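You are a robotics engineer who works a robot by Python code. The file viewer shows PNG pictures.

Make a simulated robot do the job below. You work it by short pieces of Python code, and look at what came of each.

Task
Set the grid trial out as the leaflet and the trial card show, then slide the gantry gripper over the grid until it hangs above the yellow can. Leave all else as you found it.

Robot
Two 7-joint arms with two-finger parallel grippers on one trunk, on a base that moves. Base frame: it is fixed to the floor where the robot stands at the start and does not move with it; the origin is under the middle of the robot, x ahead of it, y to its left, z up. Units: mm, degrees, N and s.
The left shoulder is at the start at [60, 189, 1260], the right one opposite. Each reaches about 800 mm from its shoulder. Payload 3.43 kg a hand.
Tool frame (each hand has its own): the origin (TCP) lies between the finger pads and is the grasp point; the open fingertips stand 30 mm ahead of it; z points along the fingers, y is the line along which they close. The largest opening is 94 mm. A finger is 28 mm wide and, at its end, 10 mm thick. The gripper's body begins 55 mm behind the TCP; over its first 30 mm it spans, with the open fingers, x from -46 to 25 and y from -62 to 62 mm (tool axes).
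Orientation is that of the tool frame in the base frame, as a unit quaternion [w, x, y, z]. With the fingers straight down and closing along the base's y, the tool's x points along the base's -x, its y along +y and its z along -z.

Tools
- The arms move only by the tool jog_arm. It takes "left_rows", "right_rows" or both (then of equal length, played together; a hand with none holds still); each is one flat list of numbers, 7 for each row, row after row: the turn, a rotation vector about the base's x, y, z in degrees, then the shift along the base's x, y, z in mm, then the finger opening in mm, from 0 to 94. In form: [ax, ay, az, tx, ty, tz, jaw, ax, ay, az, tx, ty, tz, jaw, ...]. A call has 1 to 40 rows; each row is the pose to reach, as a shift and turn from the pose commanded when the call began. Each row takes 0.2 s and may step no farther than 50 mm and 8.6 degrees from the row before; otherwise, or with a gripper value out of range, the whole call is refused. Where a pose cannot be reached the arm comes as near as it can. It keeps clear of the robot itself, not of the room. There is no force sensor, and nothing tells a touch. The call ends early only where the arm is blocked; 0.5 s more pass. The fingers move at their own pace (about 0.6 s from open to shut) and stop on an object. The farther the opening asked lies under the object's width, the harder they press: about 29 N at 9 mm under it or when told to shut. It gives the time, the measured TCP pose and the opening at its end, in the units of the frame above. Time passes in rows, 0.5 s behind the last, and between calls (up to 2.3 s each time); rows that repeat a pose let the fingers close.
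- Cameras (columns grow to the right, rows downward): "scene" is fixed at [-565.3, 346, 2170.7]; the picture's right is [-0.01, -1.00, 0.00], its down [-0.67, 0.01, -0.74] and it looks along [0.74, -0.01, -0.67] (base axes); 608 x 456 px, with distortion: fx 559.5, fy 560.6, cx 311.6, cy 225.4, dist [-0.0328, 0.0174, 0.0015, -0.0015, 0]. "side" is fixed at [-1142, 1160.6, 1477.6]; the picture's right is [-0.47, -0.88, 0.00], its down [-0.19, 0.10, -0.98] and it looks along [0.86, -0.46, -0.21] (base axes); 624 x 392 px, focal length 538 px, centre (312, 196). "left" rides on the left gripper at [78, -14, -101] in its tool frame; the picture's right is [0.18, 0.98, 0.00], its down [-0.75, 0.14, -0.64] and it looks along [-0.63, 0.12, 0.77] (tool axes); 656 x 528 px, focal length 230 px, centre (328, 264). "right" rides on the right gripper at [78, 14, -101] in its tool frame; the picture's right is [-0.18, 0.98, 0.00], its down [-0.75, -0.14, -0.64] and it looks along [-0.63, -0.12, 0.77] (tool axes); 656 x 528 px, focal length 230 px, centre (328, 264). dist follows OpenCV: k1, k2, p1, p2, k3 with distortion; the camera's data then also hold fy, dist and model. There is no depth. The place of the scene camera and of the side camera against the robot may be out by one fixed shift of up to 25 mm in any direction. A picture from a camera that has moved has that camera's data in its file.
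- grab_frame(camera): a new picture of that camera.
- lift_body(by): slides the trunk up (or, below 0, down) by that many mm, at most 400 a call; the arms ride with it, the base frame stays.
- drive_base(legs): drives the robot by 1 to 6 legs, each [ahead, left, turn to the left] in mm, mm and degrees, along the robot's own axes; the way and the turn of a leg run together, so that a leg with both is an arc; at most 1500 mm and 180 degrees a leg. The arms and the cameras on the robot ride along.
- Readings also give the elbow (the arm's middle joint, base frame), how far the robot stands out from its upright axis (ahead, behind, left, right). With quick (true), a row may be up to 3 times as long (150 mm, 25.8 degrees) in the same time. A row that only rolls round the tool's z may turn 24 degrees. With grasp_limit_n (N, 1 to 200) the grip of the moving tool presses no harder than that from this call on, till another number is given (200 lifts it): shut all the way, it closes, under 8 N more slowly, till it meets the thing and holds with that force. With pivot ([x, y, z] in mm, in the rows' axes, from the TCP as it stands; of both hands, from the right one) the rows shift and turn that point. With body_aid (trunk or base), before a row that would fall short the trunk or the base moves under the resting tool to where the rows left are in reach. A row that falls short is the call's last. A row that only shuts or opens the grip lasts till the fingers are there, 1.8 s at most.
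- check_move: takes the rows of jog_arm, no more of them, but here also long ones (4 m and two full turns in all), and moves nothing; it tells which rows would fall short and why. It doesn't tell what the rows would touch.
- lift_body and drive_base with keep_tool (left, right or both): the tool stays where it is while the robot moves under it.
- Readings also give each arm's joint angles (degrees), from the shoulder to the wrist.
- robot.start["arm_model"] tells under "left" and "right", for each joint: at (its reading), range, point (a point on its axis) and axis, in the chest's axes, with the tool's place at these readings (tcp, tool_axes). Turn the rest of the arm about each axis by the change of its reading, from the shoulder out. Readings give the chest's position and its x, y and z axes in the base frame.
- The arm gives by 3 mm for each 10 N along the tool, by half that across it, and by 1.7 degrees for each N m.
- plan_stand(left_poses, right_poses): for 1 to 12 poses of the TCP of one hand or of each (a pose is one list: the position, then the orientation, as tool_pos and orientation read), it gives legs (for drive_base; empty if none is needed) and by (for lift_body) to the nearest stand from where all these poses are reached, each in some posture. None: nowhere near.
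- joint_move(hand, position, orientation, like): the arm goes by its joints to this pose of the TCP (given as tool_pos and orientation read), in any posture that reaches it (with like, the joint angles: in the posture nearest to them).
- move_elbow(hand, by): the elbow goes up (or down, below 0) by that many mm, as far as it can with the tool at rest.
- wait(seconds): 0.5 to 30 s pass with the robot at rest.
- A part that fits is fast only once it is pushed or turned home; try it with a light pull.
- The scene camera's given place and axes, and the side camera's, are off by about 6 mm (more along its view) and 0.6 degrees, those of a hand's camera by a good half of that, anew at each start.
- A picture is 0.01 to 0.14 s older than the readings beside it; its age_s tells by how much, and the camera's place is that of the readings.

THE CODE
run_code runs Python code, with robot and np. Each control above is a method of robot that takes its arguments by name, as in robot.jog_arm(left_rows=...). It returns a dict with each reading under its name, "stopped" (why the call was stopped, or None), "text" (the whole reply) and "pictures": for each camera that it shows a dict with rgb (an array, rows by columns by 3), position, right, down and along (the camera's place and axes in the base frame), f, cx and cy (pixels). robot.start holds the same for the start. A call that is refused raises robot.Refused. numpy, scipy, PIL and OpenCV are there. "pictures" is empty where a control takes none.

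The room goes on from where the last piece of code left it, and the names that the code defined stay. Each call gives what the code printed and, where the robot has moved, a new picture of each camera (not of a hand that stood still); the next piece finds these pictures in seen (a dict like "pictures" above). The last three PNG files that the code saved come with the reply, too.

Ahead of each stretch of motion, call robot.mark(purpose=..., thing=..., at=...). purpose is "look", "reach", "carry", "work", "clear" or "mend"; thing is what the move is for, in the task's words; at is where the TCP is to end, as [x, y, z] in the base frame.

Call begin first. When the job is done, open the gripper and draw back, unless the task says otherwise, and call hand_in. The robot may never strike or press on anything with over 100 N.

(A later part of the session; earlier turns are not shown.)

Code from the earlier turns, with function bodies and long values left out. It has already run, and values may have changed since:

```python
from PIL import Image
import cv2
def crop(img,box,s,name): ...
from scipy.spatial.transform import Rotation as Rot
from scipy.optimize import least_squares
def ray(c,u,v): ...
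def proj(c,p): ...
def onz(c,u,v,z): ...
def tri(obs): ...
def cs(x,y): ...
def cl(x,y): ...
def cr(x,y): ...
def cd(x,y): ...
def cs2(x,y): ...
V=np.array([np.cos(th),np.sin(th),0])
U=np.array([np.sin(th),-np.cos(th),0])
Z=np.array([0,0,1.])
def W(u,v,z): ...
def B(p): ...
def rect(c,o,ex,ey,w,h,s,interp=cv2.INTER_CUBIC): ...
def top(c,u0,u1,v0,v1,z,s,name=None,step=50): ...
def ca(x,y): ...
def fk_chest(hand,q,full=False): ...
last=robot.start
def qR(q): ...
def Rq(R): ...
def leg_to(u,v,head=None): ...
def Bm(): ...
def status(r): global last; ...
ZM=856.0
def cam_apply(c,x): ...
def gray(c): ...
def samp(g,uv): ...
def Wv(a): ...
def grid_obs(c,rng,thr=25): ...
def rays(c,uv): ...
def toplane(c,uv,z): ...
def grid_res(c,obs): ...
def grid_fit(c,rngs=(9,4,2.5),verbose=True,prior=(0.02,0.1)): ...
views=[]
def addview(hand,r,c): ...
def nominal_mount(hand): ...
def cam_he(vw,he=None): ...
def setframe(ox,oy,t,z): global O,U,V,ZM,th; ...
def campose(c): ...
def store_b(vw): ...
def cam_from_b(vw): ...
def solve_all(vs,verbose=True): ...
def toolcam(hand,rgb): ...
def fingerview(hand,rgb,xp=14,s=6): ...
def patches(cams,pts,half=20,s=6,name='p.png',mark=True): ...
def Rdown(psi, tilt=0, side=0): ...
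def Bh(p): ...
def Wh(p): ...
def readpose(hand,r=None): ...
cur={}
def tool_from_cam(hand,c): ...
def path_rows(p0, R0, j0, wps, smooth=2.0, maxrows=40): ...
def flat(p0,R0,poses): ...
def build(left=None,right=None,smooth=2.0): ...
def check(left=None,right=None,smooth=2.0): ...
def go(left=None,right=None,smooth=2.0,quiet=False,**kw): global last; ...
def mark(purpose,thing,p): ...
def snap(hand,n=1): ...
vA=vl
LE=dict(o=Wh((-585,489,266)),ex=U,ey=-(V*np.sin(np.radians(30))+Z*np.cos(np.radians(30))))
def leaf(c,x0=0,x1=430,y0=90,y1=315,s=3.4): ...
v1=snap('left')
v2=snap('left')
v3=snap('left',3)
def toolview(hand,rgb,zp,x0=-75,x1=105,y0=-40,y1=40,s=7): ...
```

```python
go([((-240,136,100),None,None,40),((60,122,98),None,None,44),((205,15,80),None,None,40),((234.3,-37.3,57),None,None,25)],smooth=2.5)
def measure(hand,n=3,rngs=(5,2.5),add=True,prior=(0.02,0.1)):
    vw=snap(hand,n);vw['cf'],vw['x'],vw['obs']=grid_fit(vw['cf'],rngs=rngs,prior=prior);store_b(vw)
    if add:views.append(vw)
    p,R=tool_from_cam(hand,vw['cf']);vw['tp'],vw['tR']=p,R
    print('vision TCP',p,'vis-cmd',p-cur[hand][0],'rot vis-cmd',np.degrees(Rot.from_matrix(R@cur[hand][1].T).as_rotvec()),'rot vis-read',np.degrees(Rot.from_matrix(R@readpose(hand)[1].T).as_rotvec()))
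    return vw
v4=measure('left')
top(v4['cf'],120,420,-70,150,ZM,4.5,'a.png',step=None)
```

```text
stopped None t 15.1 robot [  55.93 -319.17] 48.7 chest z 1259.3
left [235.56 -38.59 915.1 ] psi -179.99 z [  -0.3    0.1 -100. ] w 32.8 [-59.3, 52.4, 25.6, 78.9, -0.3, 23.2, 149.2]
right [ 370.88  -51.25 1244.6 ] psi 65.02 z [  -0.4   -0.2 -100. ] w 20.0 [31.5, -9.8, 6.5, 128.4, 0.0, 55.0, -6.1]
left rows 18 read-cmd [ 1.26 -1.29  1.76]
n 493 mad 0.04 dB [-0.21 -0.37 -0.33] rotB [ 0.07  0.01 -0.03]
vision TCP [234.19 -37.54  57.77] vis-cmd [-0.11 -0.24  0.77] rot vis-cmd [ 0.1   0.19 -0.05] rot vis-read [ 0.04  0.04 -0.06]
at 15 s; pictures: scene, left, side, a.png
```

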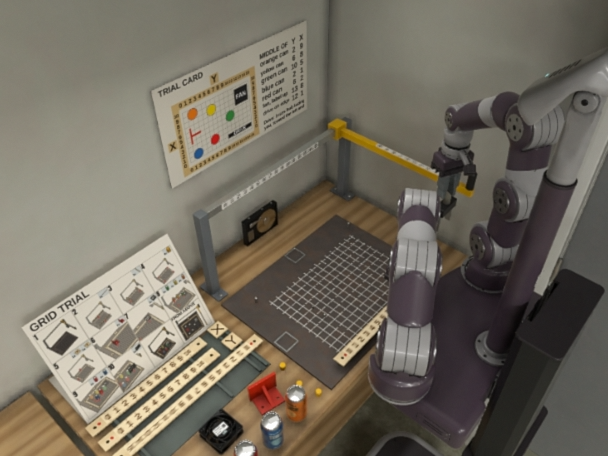

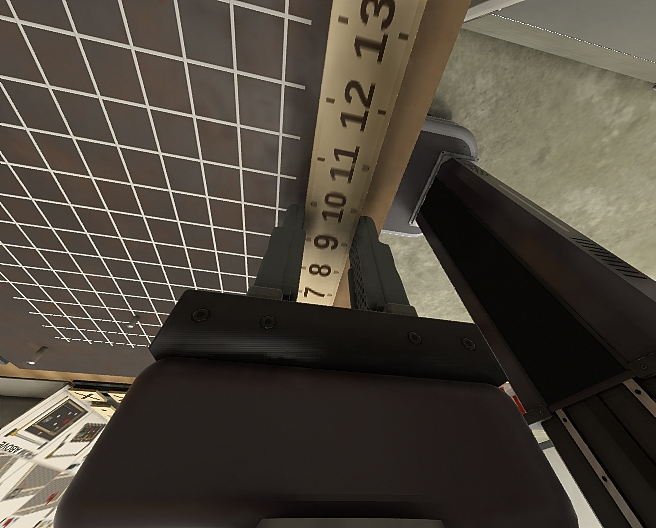

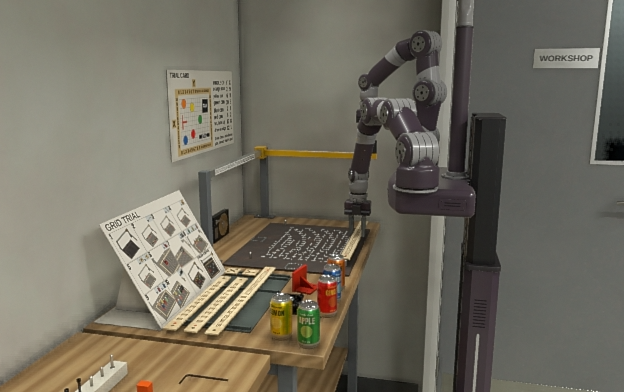

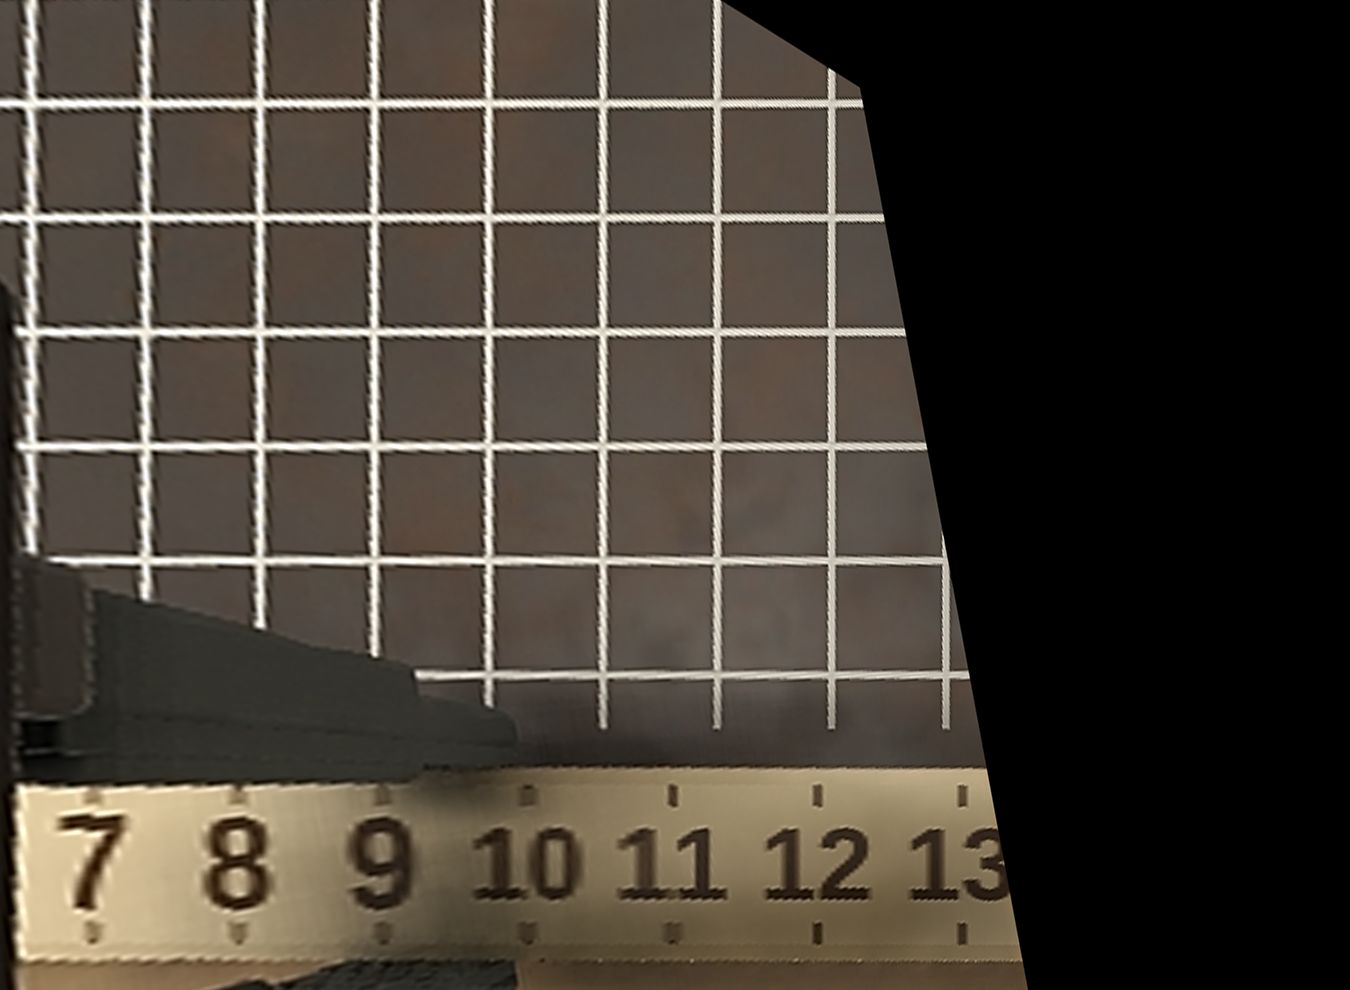

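```python
def slat_fit(hand,rgb,kref,xref,sgn,zp=24.0,y0=0.4,verbose=True):
    # tick kref is near tool x=xref; sgn=+1 when the numbers grow along tool x
    c=toolcam(hand,rgb);s=8;obs=[]
    for it in range(2):
        obs=[]
        for k in range(0,16):
            x=xref+sgn*(k-kref)*25.4
            if x<-62 or x>97:continue
            for side in (-1,1):
                yc=y0+side*12.1
                im=rect(c,np.array([x-4,yc-3.2,zp]),np.array([1.,0,0]),np.array([0,1.,0]),8,6.4,s).astype(float).mean(2)
                bg=np.percentile(im,70)
                if im.min()<8 or np.percentile(np.r_[im[0],im[-1],im[:,0],im[:,-1]],5)<0.72*bg:continue
                w=np.clip(bg-im-0.35*(bg-im.min()),0,None);yy,xx=np.mgrid[:im.shape[0],:im.shape[1]]
                p=np.array([x-4+((w*xx).sum()/w.sum()+.5)/s,yc-3.2+((w*yy).sum()/w.sum()+.5)/s,zp])
                obs.append((k,side,*proj(c,p)[0]))
        obs=np.array(obs)
        def model(q,k,y):
            R=Rot.from_euler('zy',[q[3],q[4]],degrees=True).as_matrix()
            return np.array([q[0],q[1],q[2]])+np.stack([sgn*(k-kref)*25.4,y,0*y],1)@R.T
        f=lambda q:np.r_[(proj(c,model(q,obs[:,0],obs[:,1]*q[5]))-obs[:,2:]).ravel(),q[4]*0.3]
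        q=least_squares(f,[xref,y0,zp,0,0,12.1],loss='soft_l1',f_scale=0.3).x
        xref,y0,zp=q[:3]
    if verbose:print('slat n',len(obs),'q',q,'rms px %.2f'%np.std(f(q)))
    return lambda k:model(q,np.array([float(k)]),np.zeros(1))[0]
m=slat_fit('left',v4['c']['rgb'],10,19.7,1)
slat_fit('left',v3['c']['rgb'],10,19.7,1)
for k in (-29.5/25.4,7.5,410.5/25.4):print(v4['tp']+v4['tR']@m(k))
vr=measure('right',4,rngs=(4,2.5))
sc=snap('scene',4)
patches([vr['cf'],sc],[(410.5,-37.5,33),(-29.5,-37.5,33)],half=30,s=7,name='a.png')
def pin_tri(p0,cams,r=5):
    obs=[]
    for c in cams:
        s=8;im=rect(c,Wh((p0[0]-r,p0[1]+r,p0[2])),U,-V,2*r,2*r,s).astype(float).min(2)
        w=np.clip(im-(im.max()+np.median(im))/2,0,None);yy,xx=np.mgrid[:im.shape[0],:im.shape[1]]
        p=np.array([p0[0]-r+((w*xx).sum()/w.sum()+.5)/s,p0[1]+r-((w*yy).sum()/w.sum()+.5)/s,p0[2]])
        obs.append((c,*proj(c,Wh(p))[0]))
    p,e=tri(obs);return Bh(p),e
cf=[v['cf'] for v in views]
print(pin_tri((-29.5,-37.5,20),cf[:4],7),pin_tri((410.5,-37.5,20),[cf[1],cf[3],cf[4]],7),pin_tri((-29.5,291.5,20),[cf[0],cf[2],cf[4]],7),pin_tri((410.5,291.5,20),[cf[2],cf[3],cf[4]],7),sep='\n')
```

```text
slat n 10 q [19.59  0.69 23.97 -0.02  0.15 12.09] rms px 0.26
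slat n 10 q [19.57  0.65 23.96  0.01  0.16 12.17] rms px 0.30
[-29.8  -38.03  33.96]
[190.2  -38.17  33.79]
[410.2  -38.3   33.62]
n 643 mad 0.08 dB [-0.16  0.09  0.3 ] rotB [-0.04 -0.03  0.01]
vision TCP [370.94 -51.34 387.92] vis-cmd [ 0.94 -1.34 -0.08] rot vis-cmd [-0.11  0.13 -0.03] rot vis-read [ 0.   -0.1  -0.05]
(array([-29.71, -38.06,  20.48]), [0.2, 0.1, 0.1, 0.2])
(array([410.32, -37.86,  19.34]), [0.1, 0.2, 0.2])
(array([-29.8 , 291.2 ,  19.58]), [0.1, 0.3, 0.3])
(array([409.81, 291.16,  19.87]), [0.0, 0.0, 0.1])
at 15 s; pictures: a.png
```

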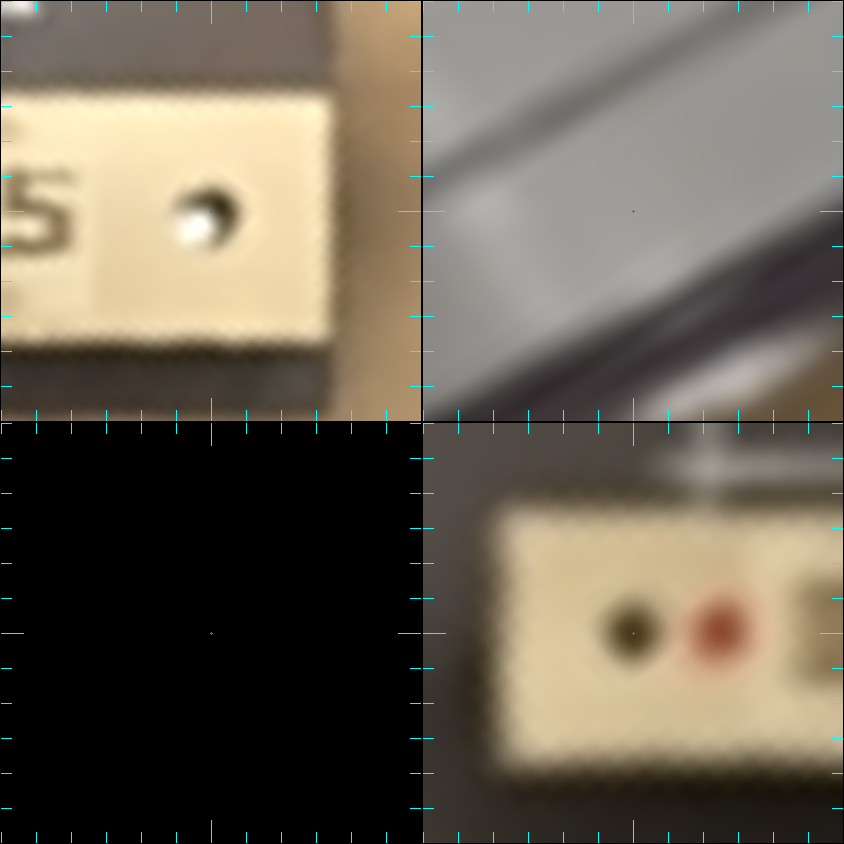

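```python
go([((234.4,-37.0,48),None,None,8),((234.4,-37.0,30.6),None,None,5)],smooth=1)
v5=measure('left')
m=slat_fit('left',v5['c']['rgb'],10,19.7,1)
for k in (-29.5/25.4,7.5,410.5/25.4):print(v5['tp']+v5['tR']@m(k))
vr=measure('right',3,rngs=(4,2.5),add=False)
sc=snap('scene',4)
patches([vr['cf'],sc],[(410.3,-37.8,7),(-29.7,-37.8,7)],half=30,s=7,name='a.png')
```

```text
stopped None t 17.4 robot [  55.93 -319.17] 48.7 chest z 1259.3
left [236.83 -37.46 887.9 ] psi -179.99 z [  -0.2   -0.1 -100. ] w 32.8 [-59.2, 56.9, 25.7, 75.6, -0.1, 21.7, 149.0]
right [ 371.22  -51.48 1244.6 ] psi 65.02 z [  -0.4   -0.2 -100. ] w 20.0 [31.5, -9.8, 6.5, 128.4, 0.0, 55.0, -6.1]
left rows 6 read-cmd [ 2.43 -0.46  0.96]
n 415 mad 0.04 dB [ 0.46 -1.33 -0.74] rotB [ 0.12 -0.01  0.08]
vision TCP [234.52 -36.92  30.65] vis-cmd [0.12 0.08 0.05] rot vis-cmd [0.05 0.18 0.04] rot vis-read [0.09 0.07 0.03]
slat n 10 q [19.52  0.67 23.89 -0.02  0.12 12.08] rms px 0.29
[-29.54 -37.84   6.98]
[190.46 -37.62   6.76]
[410.46 -37.4    6.54]
n 679 mad 0.07 dB [-0.47  0.33  0.31] rotB [-0.05 -0.04  0.01]
vision TCP [370.97 -51.33 387.93] vis-cmd [ 0.97 -1.33 -0.07] rot vis-cmd [-0.11  0.13 -0.02] rot vis-read [ 0.   -0.09 -0.05]
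at 17 s; pictures: scene, left, side, a.png
```

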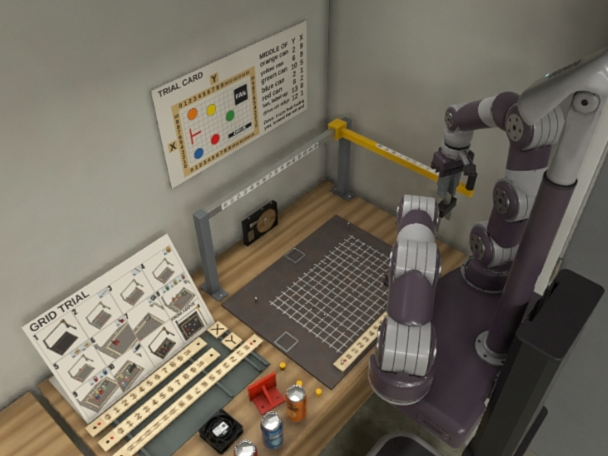

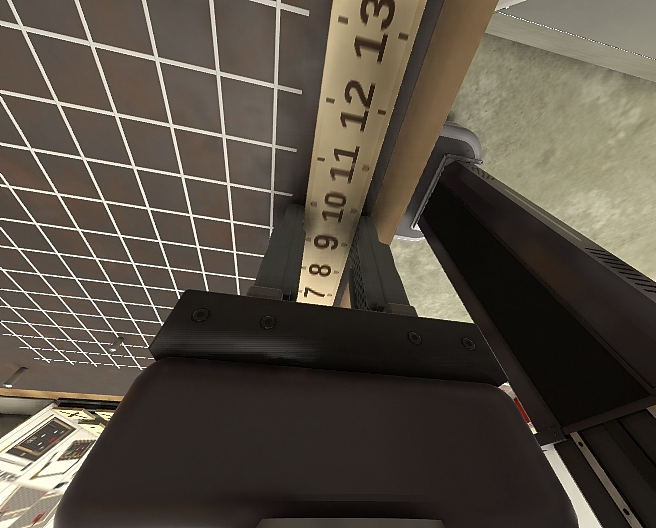

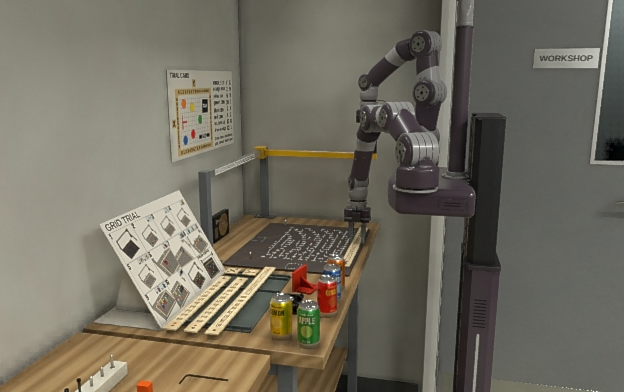

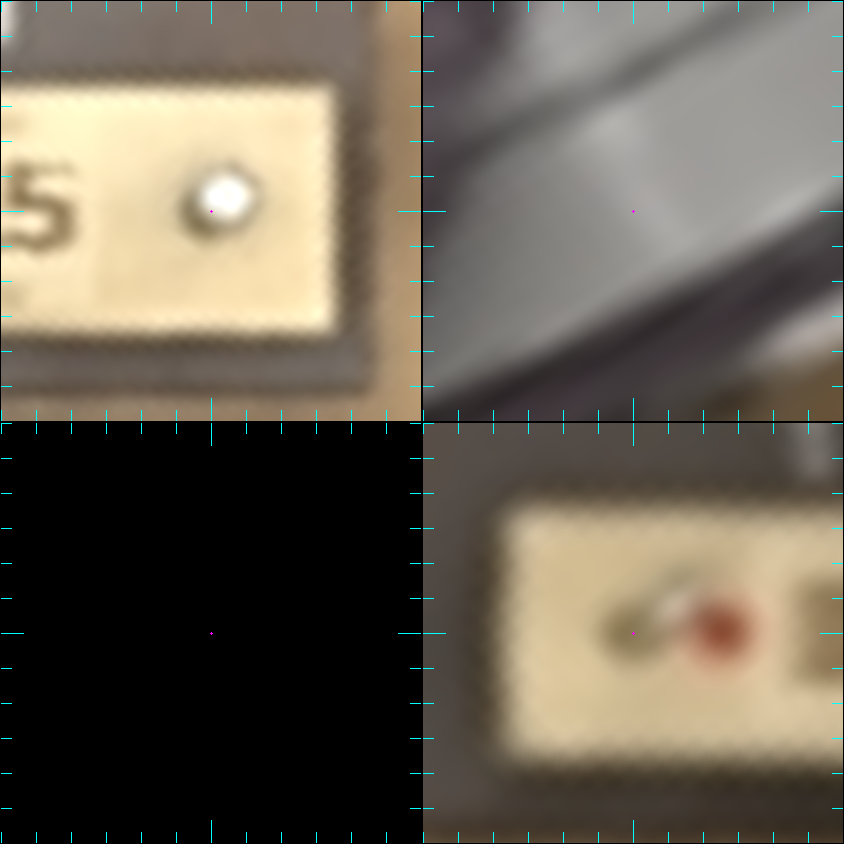

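```python
solve_all(views)
mark('clear','long slat',(234,-37,70))
go([(None,None,45)],smooth=0.5,quiet=True)
mark('reach','second long slat',(-311,192,32))
go([((234,-37,62),None,None,25),((130,10,118),None,None,44),((-270,100,115),None,None,44),((-311,107,95),None,44,35)],smooth=2.5)
def drive(u,v,head=None,**kw):
    r0=last;r=robot.drive_base(legs=[leg_to(u,v,head)],**kw);status(r)
    for h in ('left','right'):
        p,R=readpose(h);pc,_=tool_from_cam(h,snap(h)['cf'])
        Rz=Rot.from_euler('z',np.degrees(Rot.from_matrix(R@readpose(h,r0)[1].T).as_rotvec())[2],degrees=True).as_matrix()
        pn=(p-RB[h]+pc)/2
        if kw.get('keep_tool') not in (h,'both'): pn[2]=0.75*cur[h][0][2]+0.25*pn[2]
        cur[h]=(pn,Rz@cur[h][1],cur[h][2])
    return r
RB={'left':np.zeros(3),'right':np.zeros(3)}
for h in RB:print(h,[ (Bh(v['pos'])-tool_from_cam(h,v['cf'])[0]).round(1) for v in views if v['hand']==h])
drive(57,-236)
vB=snap('left',3)
print(cur['left'][0],tool_from_cam('left',vB['cf'])[0],np.degrees(Rot.from_matrix(cur['left'][1]@Rdown(180).T).as_rotvec()))
top(vB['cf'],-500,-190,120,370,ZM+9.5,4.4,'a.png')
Image.fromarray(leaf(vB['cf'])).save('b.png')
```

```text
[348.08 253.85  48.47 856.4 ] {'left': array([ 2.37, -0.36, -1.08, -0.07, -0.22, -0.01]), 'right': array([-2.6 , -2.19,  1.13, -0.12, -0.19, -0.09])}
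[[-0.04  0.12  0.29 -0.05 -0.11  0.04]
 [ 0.28  0.03  0.82 -0.05 -0.    0.  ]
 [ 0.07  0.04 -1.3  -0.05 -0.01 -0.02]
 [-0.1  -0.08 -0.24 -0.01 -0.02 -0.  ]
 [-1.14 -0.01 -0.15  0.03  0.01  0.  ]
 [ 0.34 -0.45 -0.06 -0.02 -0.01  0.04]
 [ 0.41 -0.13 -0.07  0.02  0.02 -0.01]
 [-0.33  0.51  0.35 -0.07  0.01 -0.07]]
stopped None t 22.7 robot [  55.84 -319.43] 48.7 chest z 1258.6
left [-310.49  105.51  953.2 ] psi -179.94 z [  -0.4   -0.1 -100. ] w 43.9 [25.8, 44.1, 25.6, 88.3, -0.4, 21.9, 64.3]
right [ 370.73  -50.69 1244.6 ] psi 64.96 z [  -0.2   -0.3 -100. ] w 20.0 [31.6, -10.2, 7.4, 127.9, 0.0, 55.1, -6.3]
left rows 18 read-cmd [ 0.51 -1.49  1.8 ]
left [array([-0.1,  0. ,  0.9]), array([-0.5, -1.8,  1. ]), array([ 1.4, -1.8,  0.6]), array([ 2.4, -1.3,  0.5])]
right [array([ 0.7, -1.4, -0.4]), array([0.5, 0.8, 0.2]), array([2. , 0.4, 0.7]), array([0.2, 0. , 0.6])]
stopped None t 24.4 robot [  57.15 -232.51] 48.3 chest z 1260.0
left [-305.9   191.73  952.7 ] psi 179.69 z [  -0.3    0.1 -100. ] w 43.9 [25.9, 43.9, 25.6, 88.4, -0.3, 21.9, 64.2]
right [ 372.47   30.6  1244.7 ] psi 64.71 z [  -0.1   -0.2 -100. ] w 20.0 [31.7, -10.4, 7.4, 128.0, 0.0, 55.1, -6.4]
[-307.28  192.15   95.26] [-308.65  192.56   95.79] [ 0.    0.   -0.36]
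at 24 s; pictures: scene, right, left, side, a.png, b.png
```

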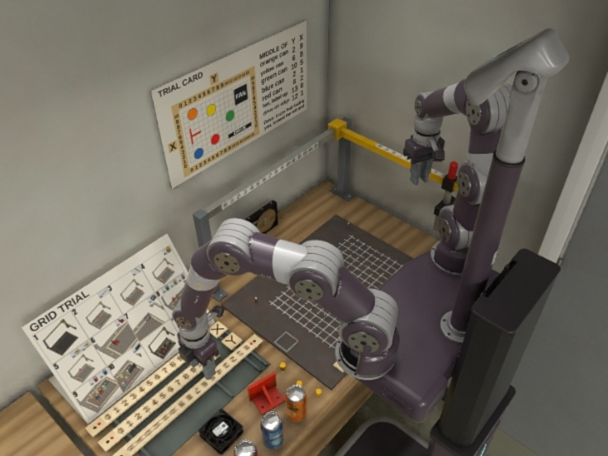

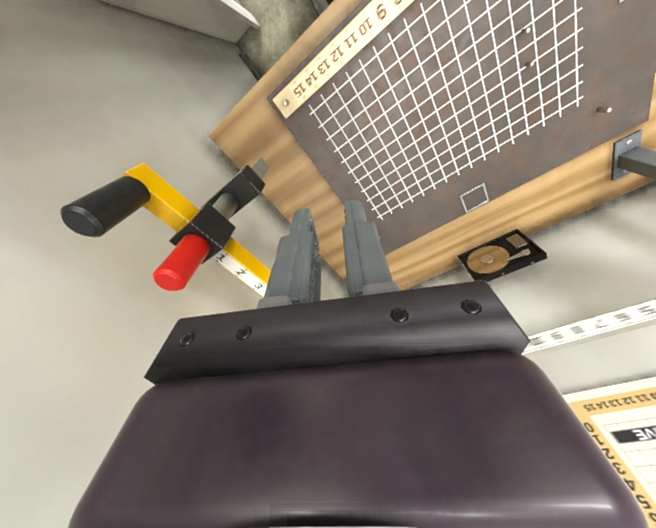

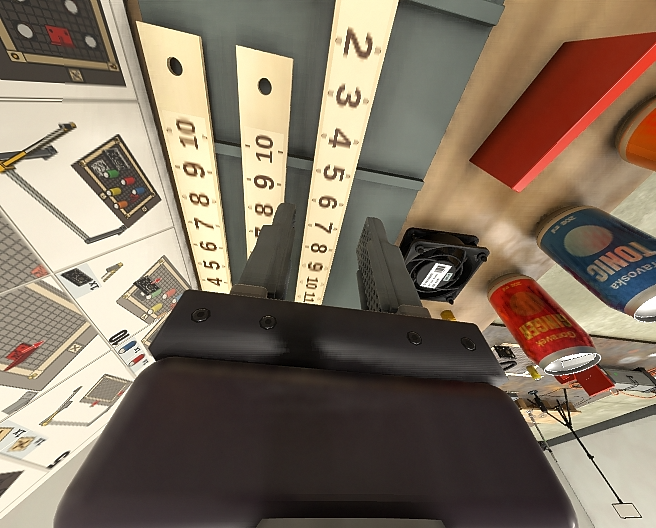

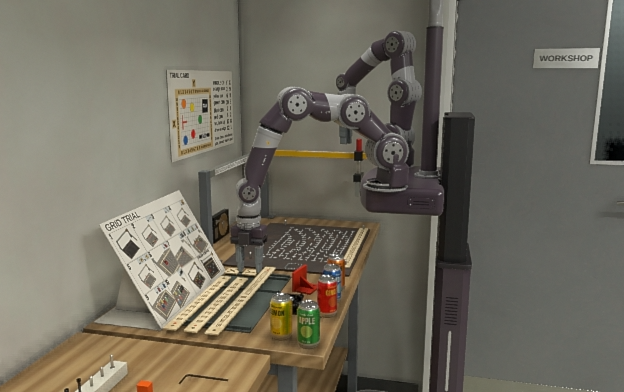

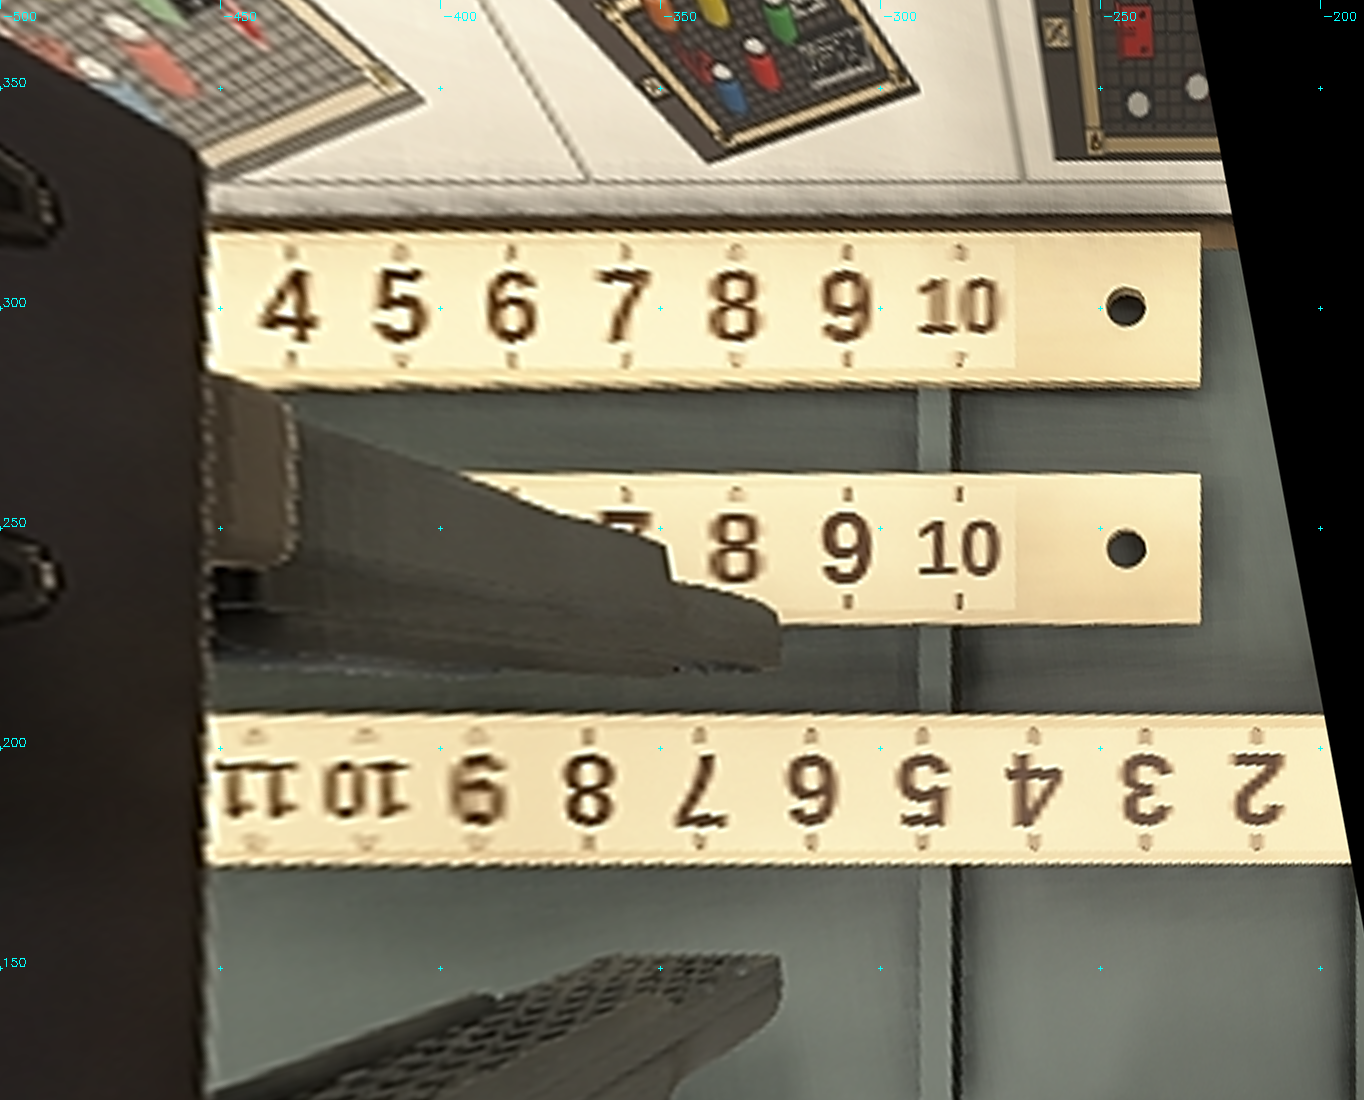

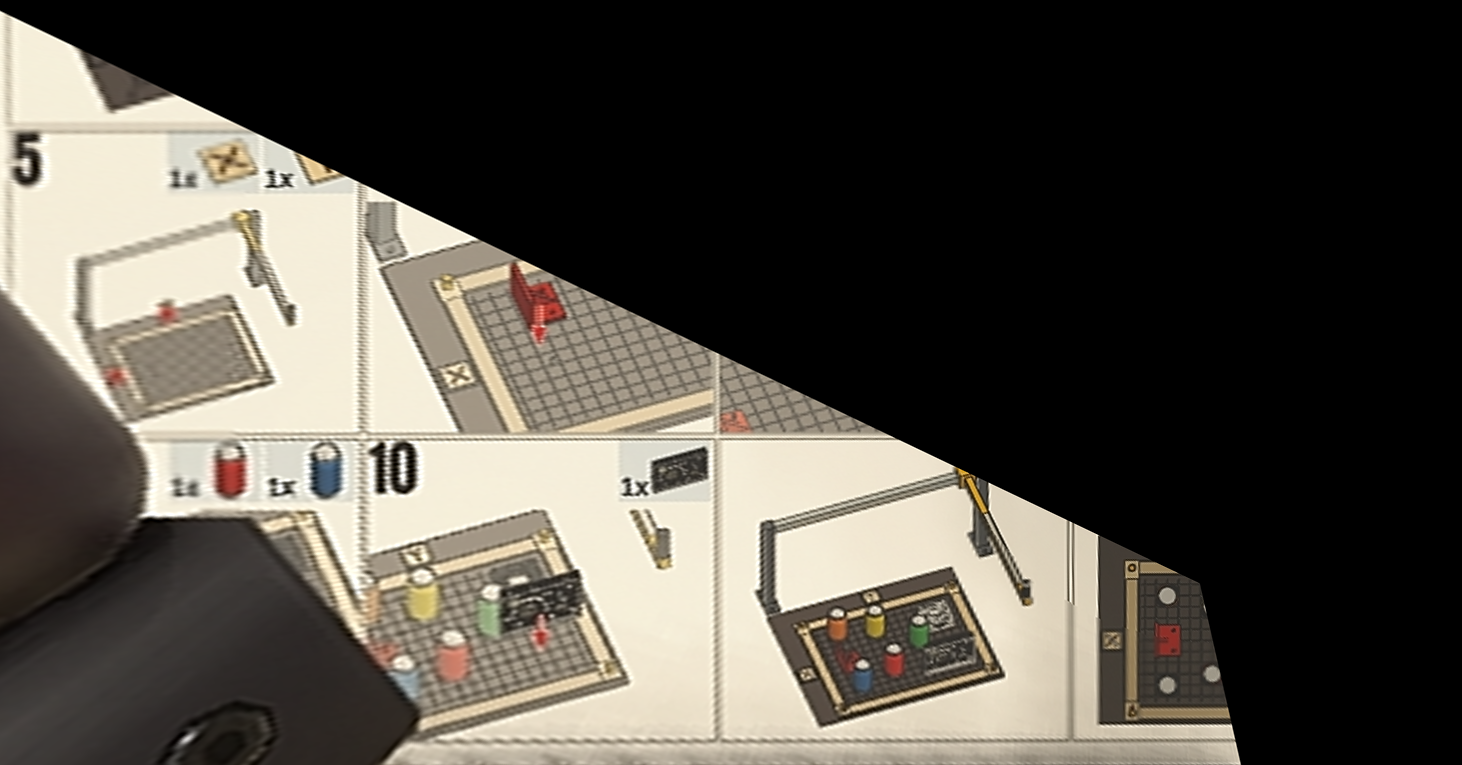

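```python
RB['left']=np.array([1.0,-1.2,0.9]);RB['right']=np.array([0.8,0,0.3])
p=cur['left'][0]+[-2,-1.2,-62.8]
go([(p+[0,0,18],Rdown(180),44,30),(p,None,44,12)],smooth=1.5,quiet=True)
go([(None,None,22)],smooth=0.5)
v2=snap('left',2)
Image.fromarray(toolview('left',v2['c']['rgb'],24)).save('a.png')
pB=p
Lw=[(pB+[0,0,12],None,None,12),(pB+[10,0,55],None,None,30),((-150,165,110),Rdown(172),None,44),((-40,130,135),Rdown(135),None,44),((60,130,135),Rdown(70),None,44),((130,200,110),Rdown(15),None,44),((146,280,75),Rdown(0),None,35),((146,291,57),Rdown(0),None,20)]
check(Lw+[((146,291,30),None,None)])
def sweep(pl,xs,ys,z):
    return np.array([[p+R@np.array([x,y,z]) for x in xs for y in ys] for p,R,j in pl])
pl,n=build(Lw,smooth=2.5)
for (p,R,j) in pl['left']:print(p,'ends',p+R@[193,0,26],p+R@[-283,0,26])
```

```text
stopped None t 27.0 robot [  57.2  -232.73] 48.3 chest z 1259.6
left [-309.9   190.06  891.  ] psi -179.69 z [  -0.4   -0.1 -100. ] w 32.8 [26.1, 54.1, 26.9, 81.4, -0.7, 17.6, 64.9]
right [ 372.48   30.74 1244.7 ] psi 64.71 z [  -0.1   -0.2 -100. ] w 20.0 [31.6, -10.2, 7.4, 127.9, 0.0, 55.1, -6.3]
left rows 2 read-cmd [-0.62 -0.88  2.14]
32 left hand would fall short: row 31, 32 (row 31: joint 7 at its end (1 is at the shoulder); short by 7.0 mm and 128.0 degrees; another posture of the arm reaches the last pose; with body_aid the robot looks for a place from which the rows are in reach)
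[-309.28  190.95   34.9 ] ends [-116.28  190.95    8.9 ] [-592.28  190.95    8.9 ]
[-307.92  190.95   45.43] ends [-114.92  190.95   19.43] [-590.92  190.95   19.43]
[-302.01  190.55   65.55] ends [-109.01  190.13   39.55] [-585.01  191.15   39.55]
[-281.32  187.58   84.44] ends [-88.35 184.09  58.44] [-564.27  192.7    58.44]
[-246.26  181.73   95.47] ends [-53.5  172.16  69.47] [-528.91  195.76   69.47]
[-203.87  174.36  101.87] ends [-11.63 157.16  75.87] [-485.74  199.58   75.87]
[-165.2   166.97  108.06] ends [ 25.68 138.44  82.06] [-445.09  208.8    82.06]
[-133.95  159.53  113.84] ends [ 53.24 112.52  87.84] [-408.42  228.47   87.84]
[-109.33  152.06  119.24] ends [70.02 80.76 93.24] [-372.31  256.61   93.24]
[-85.81 144.58 124.59] ends [82.02 49.27 98.59] [-331.9   284.32   98.59]
[-62.53 137.25 129.82] ends [ 90.58  19.75 103.82] [-287.04  309.53  103.82]
[-42.69 132.19 133.43] ends [ 92.79  -5.26 107.43] [-241.36  333.74  107.43]
[-27.31 130.07 134.95] ends [ 87.98 -24.71 108.95] [-196.35  357.04  108.95]
[-15.03 130.   135.  ] ends [ 77.86 -39.18 109.  ] [-151.22  378.07  109.  ]
[ -2.86 130.   135.  ] ends [ 65.86 -50.35 109.  ] [-103.62  394.45  109.  ]
[  9.31 130.   135.  ] ends [ 52.55 -58.09 109.  ] [-54.09 405.81 109.  ]
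[ 21.48 130.   135.  ] ends [ 38.43 -62.25 109.  ] [ -3.36 411.91 109.  ]
[ 33.65 130.   135.  ] ends [ 23.98 -62.76 109.  ] [ 47.84 412.64 109.  ]
[ 45.82 130.02 134.99] ends [  9.71 -59.57 108.99] [ 98.77 408.03 108.99]
[ 57.48 132.43 134.13] ends [ -4.38 -50.39 108.13] [148.19 400.5  108.13]
[ 68.33 138.79 131.86] ends [-18.1  -33.78 105.86] [195.06 391.82 105.86]
[ 78.47 148.47 128.4 ] ends [-30.88 -10.56 102.4 ] [238.83 381.66 102.4 ]
[ 88.54 158.54 124.81] ends [-41.66  16.08  98.81] [279.46 367.44  98.81]
[ 98.61 168.61 121.21] ends [-49.96  45.42  95.21] [316.46 349.25  95.21]
[108.68 178.68 117.62] ends [-55.43  77.1   91.62] [349.31 327.61  91.62]
[118.73 188.85 113.97] ends [-57.79 110.79  87.97] [377.55 303.29  87.97]
[127.81 204.35 107.79] ends [-57.27 149.62  81.79] [399.19 284.61  81.79]
[135.38 228.14  97.66] ends [-54.74 194.94  71.66] [414.17 276.83  71.66]
[141.31 257.26  84.1 ] ends [-51.12 242.46  58.1 ] [423.48 278.95  58.1 ]
[144.88 278.95  69.98] ends [-48.09 275.41  43.98] [427.83 284.15  43.98]
[146.   288.88  60.47] ends [-47.   288.88  34.47] [429.   288.88  34.47]
[146. 291.  57.] ends [-47. 291.  31.] [429. 291.  31.]
at 27 s; pictures: scene, left, side, a.png
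```

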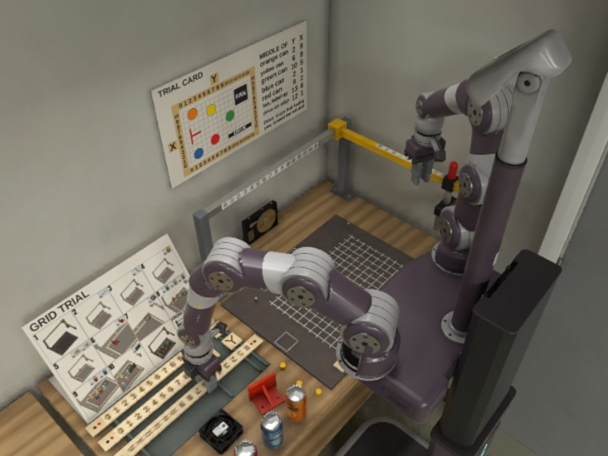

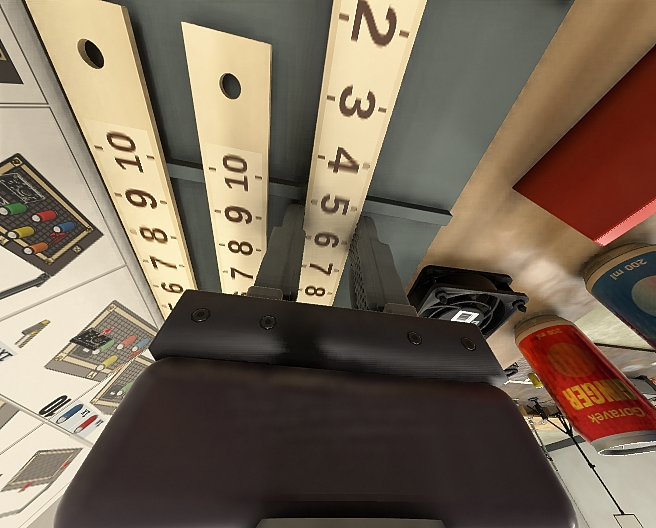

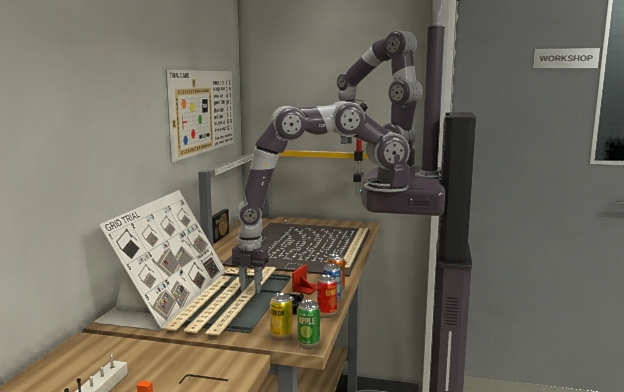

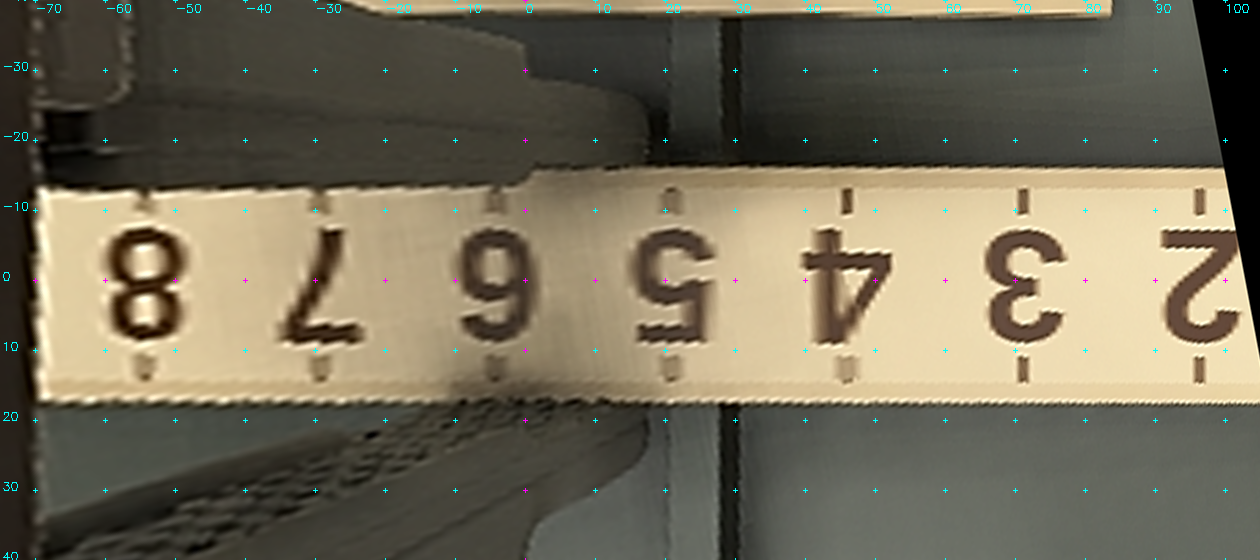

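```python
def flat(p0,R0,poses):
    f=[];prev=np.zeros(3)
    for p,R,j in poses:
        rv=np.degrees(Rot.from_matrix(R@R0.T).as_rotvec());a=np.linalg.norm(rv)
        if a>1:
            alt=rv*(a-360)/a
            if np.linalg.norm(alt-prev)<np.linalg.norm(rv-prev):rv=alt
        prev=rv
        f+=[round(float(a),3) for a in np.r_[Bm().T@rv,Bm().T@(p-p0),np.clip(j,0,94)]]
    return f
m=slat_fit('left',v2['c']['rgb'],5,20.5,-1,zp=24.9)
c0=m(7.5);print(c0)
tgt=np.array([190.3,291.2,0])-Rdown(0)@c0;tgt[2]=56;print(tgt)
Lw=[(pB+[0,0,12],None,None,12),(pB+[15,0,55],None,None,30),((-130,150,105),Rdown(170),None,44),((0,100,115),Rdown(138),None,44),((80,105,115),Rdown(70),None,44),((135,200,100),Rdown(15),None,44),(tgt+[0,-10,16],Rdown(0),None,35),(tgt,Rdown(0),None,15)]
r=check(Lw+[(tgt-[0,0,26],None,None)])
pl,n=build(Lw,smooth=2.5)
for (p,R,j) in pl['left'][6:24]:print(p,'ends',p+R@[193,0,26],p+R@[-283,0,26])
```

```text
slat n 10 q [20.32  0.93 25.2   0.02  0.2  12.18] rms px 0.34
[-43.18   0.91  25.43]
[147.12 290.29  56.  ]
33 every row is in reach
[-158.03  156.64  101.93] ends [ 32.72 127.23  75.93] [-437.72  199.77   75.93]
[-120.02  145.22  105.56] ends [67.44 99.34 79.56] [-394.91  212.49   79.56]
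[-85.91 133.04 108.39] ends [94.45 64.34 82.39] [-350.37  233.78   82.39]
[-53.44 120.55 110.89] ends [115.61  27.44  84.89] [-301.33  257.09   84.89]
[-22.76 109.08 113.19] ends [131.71  -6.64  87.19] [-249.25  278.75   87.19]
[ -0.5  102.38 114.58] ends [136.37 -33.69  88.58] [-201.2   301.9    88.58]
[ 12.73 100.8  115.  ] ends [129.36 -52.98  89.  ] [-158.27  326.29   89.  ]
[ 22.14 101.38 115.  ] ends [116.25 -67.12  89.  ] [-115.85  348.46   89.  ]
[ 31.54 101.97 115.  ] ends [101.3  -77.98  89.  ] [-70.76 365.84  89.  ]
[ 40.94 102.56 115.  ] ends [ 85.01 -85.34  89.  ] [-23.67 378.08  89.  ]
[ 50.35 103.15 115.  ] ends [ 67.86 -89.06  89.  ] [ 24.67 384.98  89.  ]
[ 59.75 103.73 115.  ] ends [ 50.36 -89.04  89.  ] [ 73.51 386.4   89.  ]
[ 69.15 104.36 114.99] ends [ 33.05 -85.23  88.99] [122.08 382.36  88.99]
[ 78.21 108.17 114.46] ends [ 16.1  -74.56  88.46] [169.29 376.11  88.46]
[ 86.72 117.16 113.08] ends [ -0.2  -55.16  87.08] [214.16 369.84  87.08]
[ 94.76 130.49 110.97] ends [-15.28 -28.07  84.97] [256.1  362.99  84.97]
[102.75 144.3  108.8 ] ends [-28.26   2.58  82.8 ] [294.86 352.11  82.8 ]
[110.74 158.1  106.62] ends [-38.7   35.98  80.62] [329.88 337.18  80.62]
at 27 s; pictures: scene, side
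```

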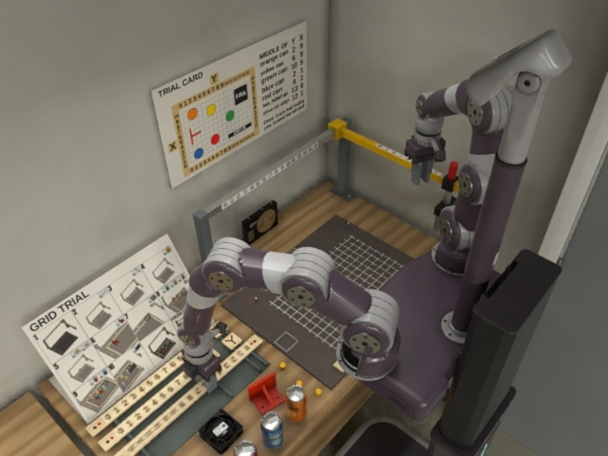

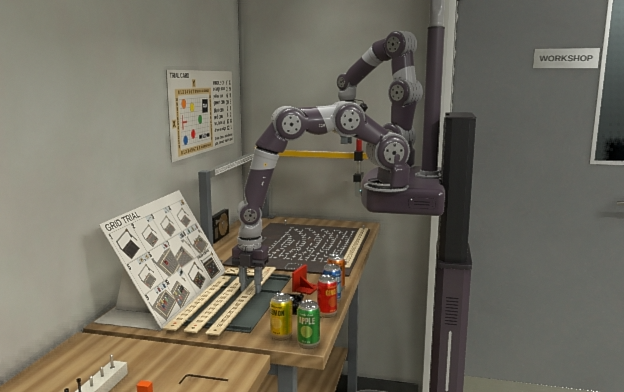

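```python
mark('carry','second long slat',tgt-[0,0,25])
go(Lw[:2],smooth=1.5,quiet=True)
v3=snap('left',2);m=slat_fit('left',v3['c']['rgb'],5,20.4,-1,zp=25.2)
ok=abs(m(-1)[2]-m(16)[2])<6 and last['left_width']>31
print(ok,m(-1),m(16))
if ok:
    go(Lw[2:],smooth=2.5)
    v4=measure('left');m=slat_fit('left',v4['c']['rgb'],5,20.4,-1,zp=25.2)
    for k in (-29.5/25.4,7.5,410.5/25.4):print(v4['tp']+v4['tR']@m(k))
```

```text
slat n 10 q [20.32  0.94 25.2  -0.01  0.21 12.18] rms px 0.32
True [172.72   0.91  24.63] [-259.07    0.98   26.23]
stopped None t 35.4 robot [  57.2  -232.73] 48.3 chest z 1259.6
left [147.65 290.47 912.9 ] psi 0.20 z [   0.4   -0.  -100. ] w 32.8 [-30.8, 76.6, 7.8, 48.1, 0.3, 47.2, -59.1]
right [ 374.61   30.75 1245.  ] psi 64.71 z [  -0.1   -0.2 -100. ] w 20.0 [31.6, -10.3, 7.4, 128.0, 0.0, 55.1, -6.3]
left rows 30 read-cmd [0.54 0.18 0.5 ]
n 491 mad 0.04 dB [-0.05 -0.6   0.39] rotB [ 0.08 -0.07  0.05]
vision TCP [147.25 288.81  56.54] vis-cmd [ 0.13 -1.48  0.54] rot vis-cmd [ 0.05 -0.25  0.25] rot vis-read [0.08 0.01 0.04]
slat n 12 q [20.36  0.87 25.29 -0.01  0.28 12.12] rms px 0.23
[-29.5  288.92  31.27]
[190.49 289.91  31.12]
[410.49 290.9   30.98]
at 35 s; pictures: scene, left, side
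```

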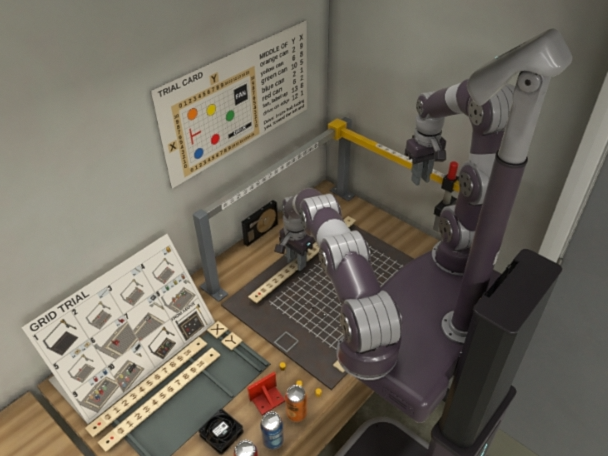

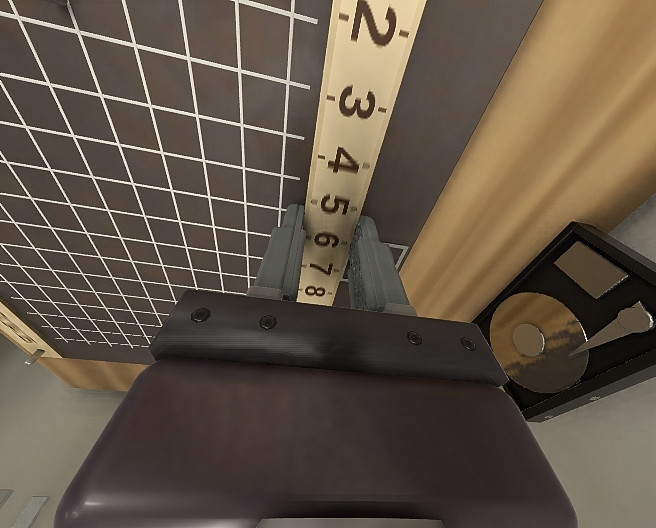

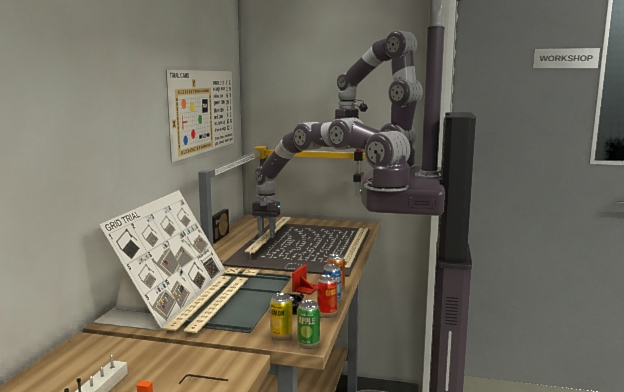

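```python
vDrive1=v4
def holes(vw,m,k0,k1):return vw['tp']+vw['tR']@m(k0),vw['tp']+vw['tR']@m(k1)
def correction(hand,vw,a,b,A,Bp):
    d=b-a;Dd=np.array(Bp)-np.array(A)
    dy=(np.degrees(np.arctan2(Dd[1],Dd[0])-np.arctan2(d[1],d[0]))+180)%360-180
    Rz=Rot.from_euler('z',dy,degrees=True).as_matrix()
    mid=vw['tp']+Rz@((a+b)/2-vw['tp']);sh=np.r_[(np.array(A)+np.array(Bp))[:2]/2-mid[:2],0]
    print('holes',a,b,'-> yaw %.2f'%dy,'shift',sh)
    return cur[hand][0]+sh,Rz@cur[hand][1]
PIN={'FL':(-29.7,-37.8),'FR':(410.3,-37.8),'BL':(-29.7,291.2),'BR':(410.3,291.2)}
KL=(-29.5/25.4,410.5/25.4)
p,R=correction('left',v4,*holes(v4,m,*KL),PIN['BL'],PIN['BR'])
go([(p-[0,0,4.5],R,None,5)],smooth=1,quiet=True)
v5=measure('left');a,b=holes(v5,m,*KL)
p,R=correction('left',v5,a,b,PIN['BL'],PIN['BR'])
if max(np.linalg.norm(a[:2]-PIN['BL']),np.linalg.norm(b[:2]-PIN['BR']))<0.8:
    p0=cur['left'][0]
    go([(p-[0,0,2],R,None,5),(np.r_[p[:2],p0[2]-(v5['tp'][2]-30.6)],R,None,5)],smooth=1)
    v5=measure('left');m=slat_fit('left',v5['c']['rgb'],5,20.4,-1,zp=25.2);print(holes(v5,m,*KL))
vr=measure('right',3,rngs=(4,2.5),add=False)
sc=snap('scene',4)
hh=v5['tp'][2]-25
patches([vr['cf'],sc],[(*PIN['BL'],hh),(*PIN['BR'],hh)],half=30,s=7,name='a.png')
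```

```text
holes [-29.5  288.92  31.27] [410.49 290.9   30.98] -> yaw -0.26 shift [-0.2   1.48  0.  ]
n 480 mad 0.04 dB [-0.22 -0.   -0.44] rotB [-0.04  0.12 -0.  ]
vision TCP [146.15 290.16  52.36] vis-cmd [-0.77 -1.62  0.86] rot vis-cmd [-0.14 -0.1  -0.03] rot vis-read [0.03 0.09 0.02]
holes [-30.66 291.83  27.53] [409.33 289.7   26.13] -> yaw 0.28 shift [0.97 0.23 0.  ]
n 867 mad 0.05 dB [-0.28 -0.16  0.78] rotB [ 0.04  0.04 -0.14]
vision TCP [373.01  30.86 387.53] vis-cmd [ 0.93 -0.04 -0.37] rot vis-cmd [-0.12  0.15 -0.1 ] rot vis-read [-0.03  0.08 -0.06]
at 36 s; pictures: scene, left, side, a.png
```

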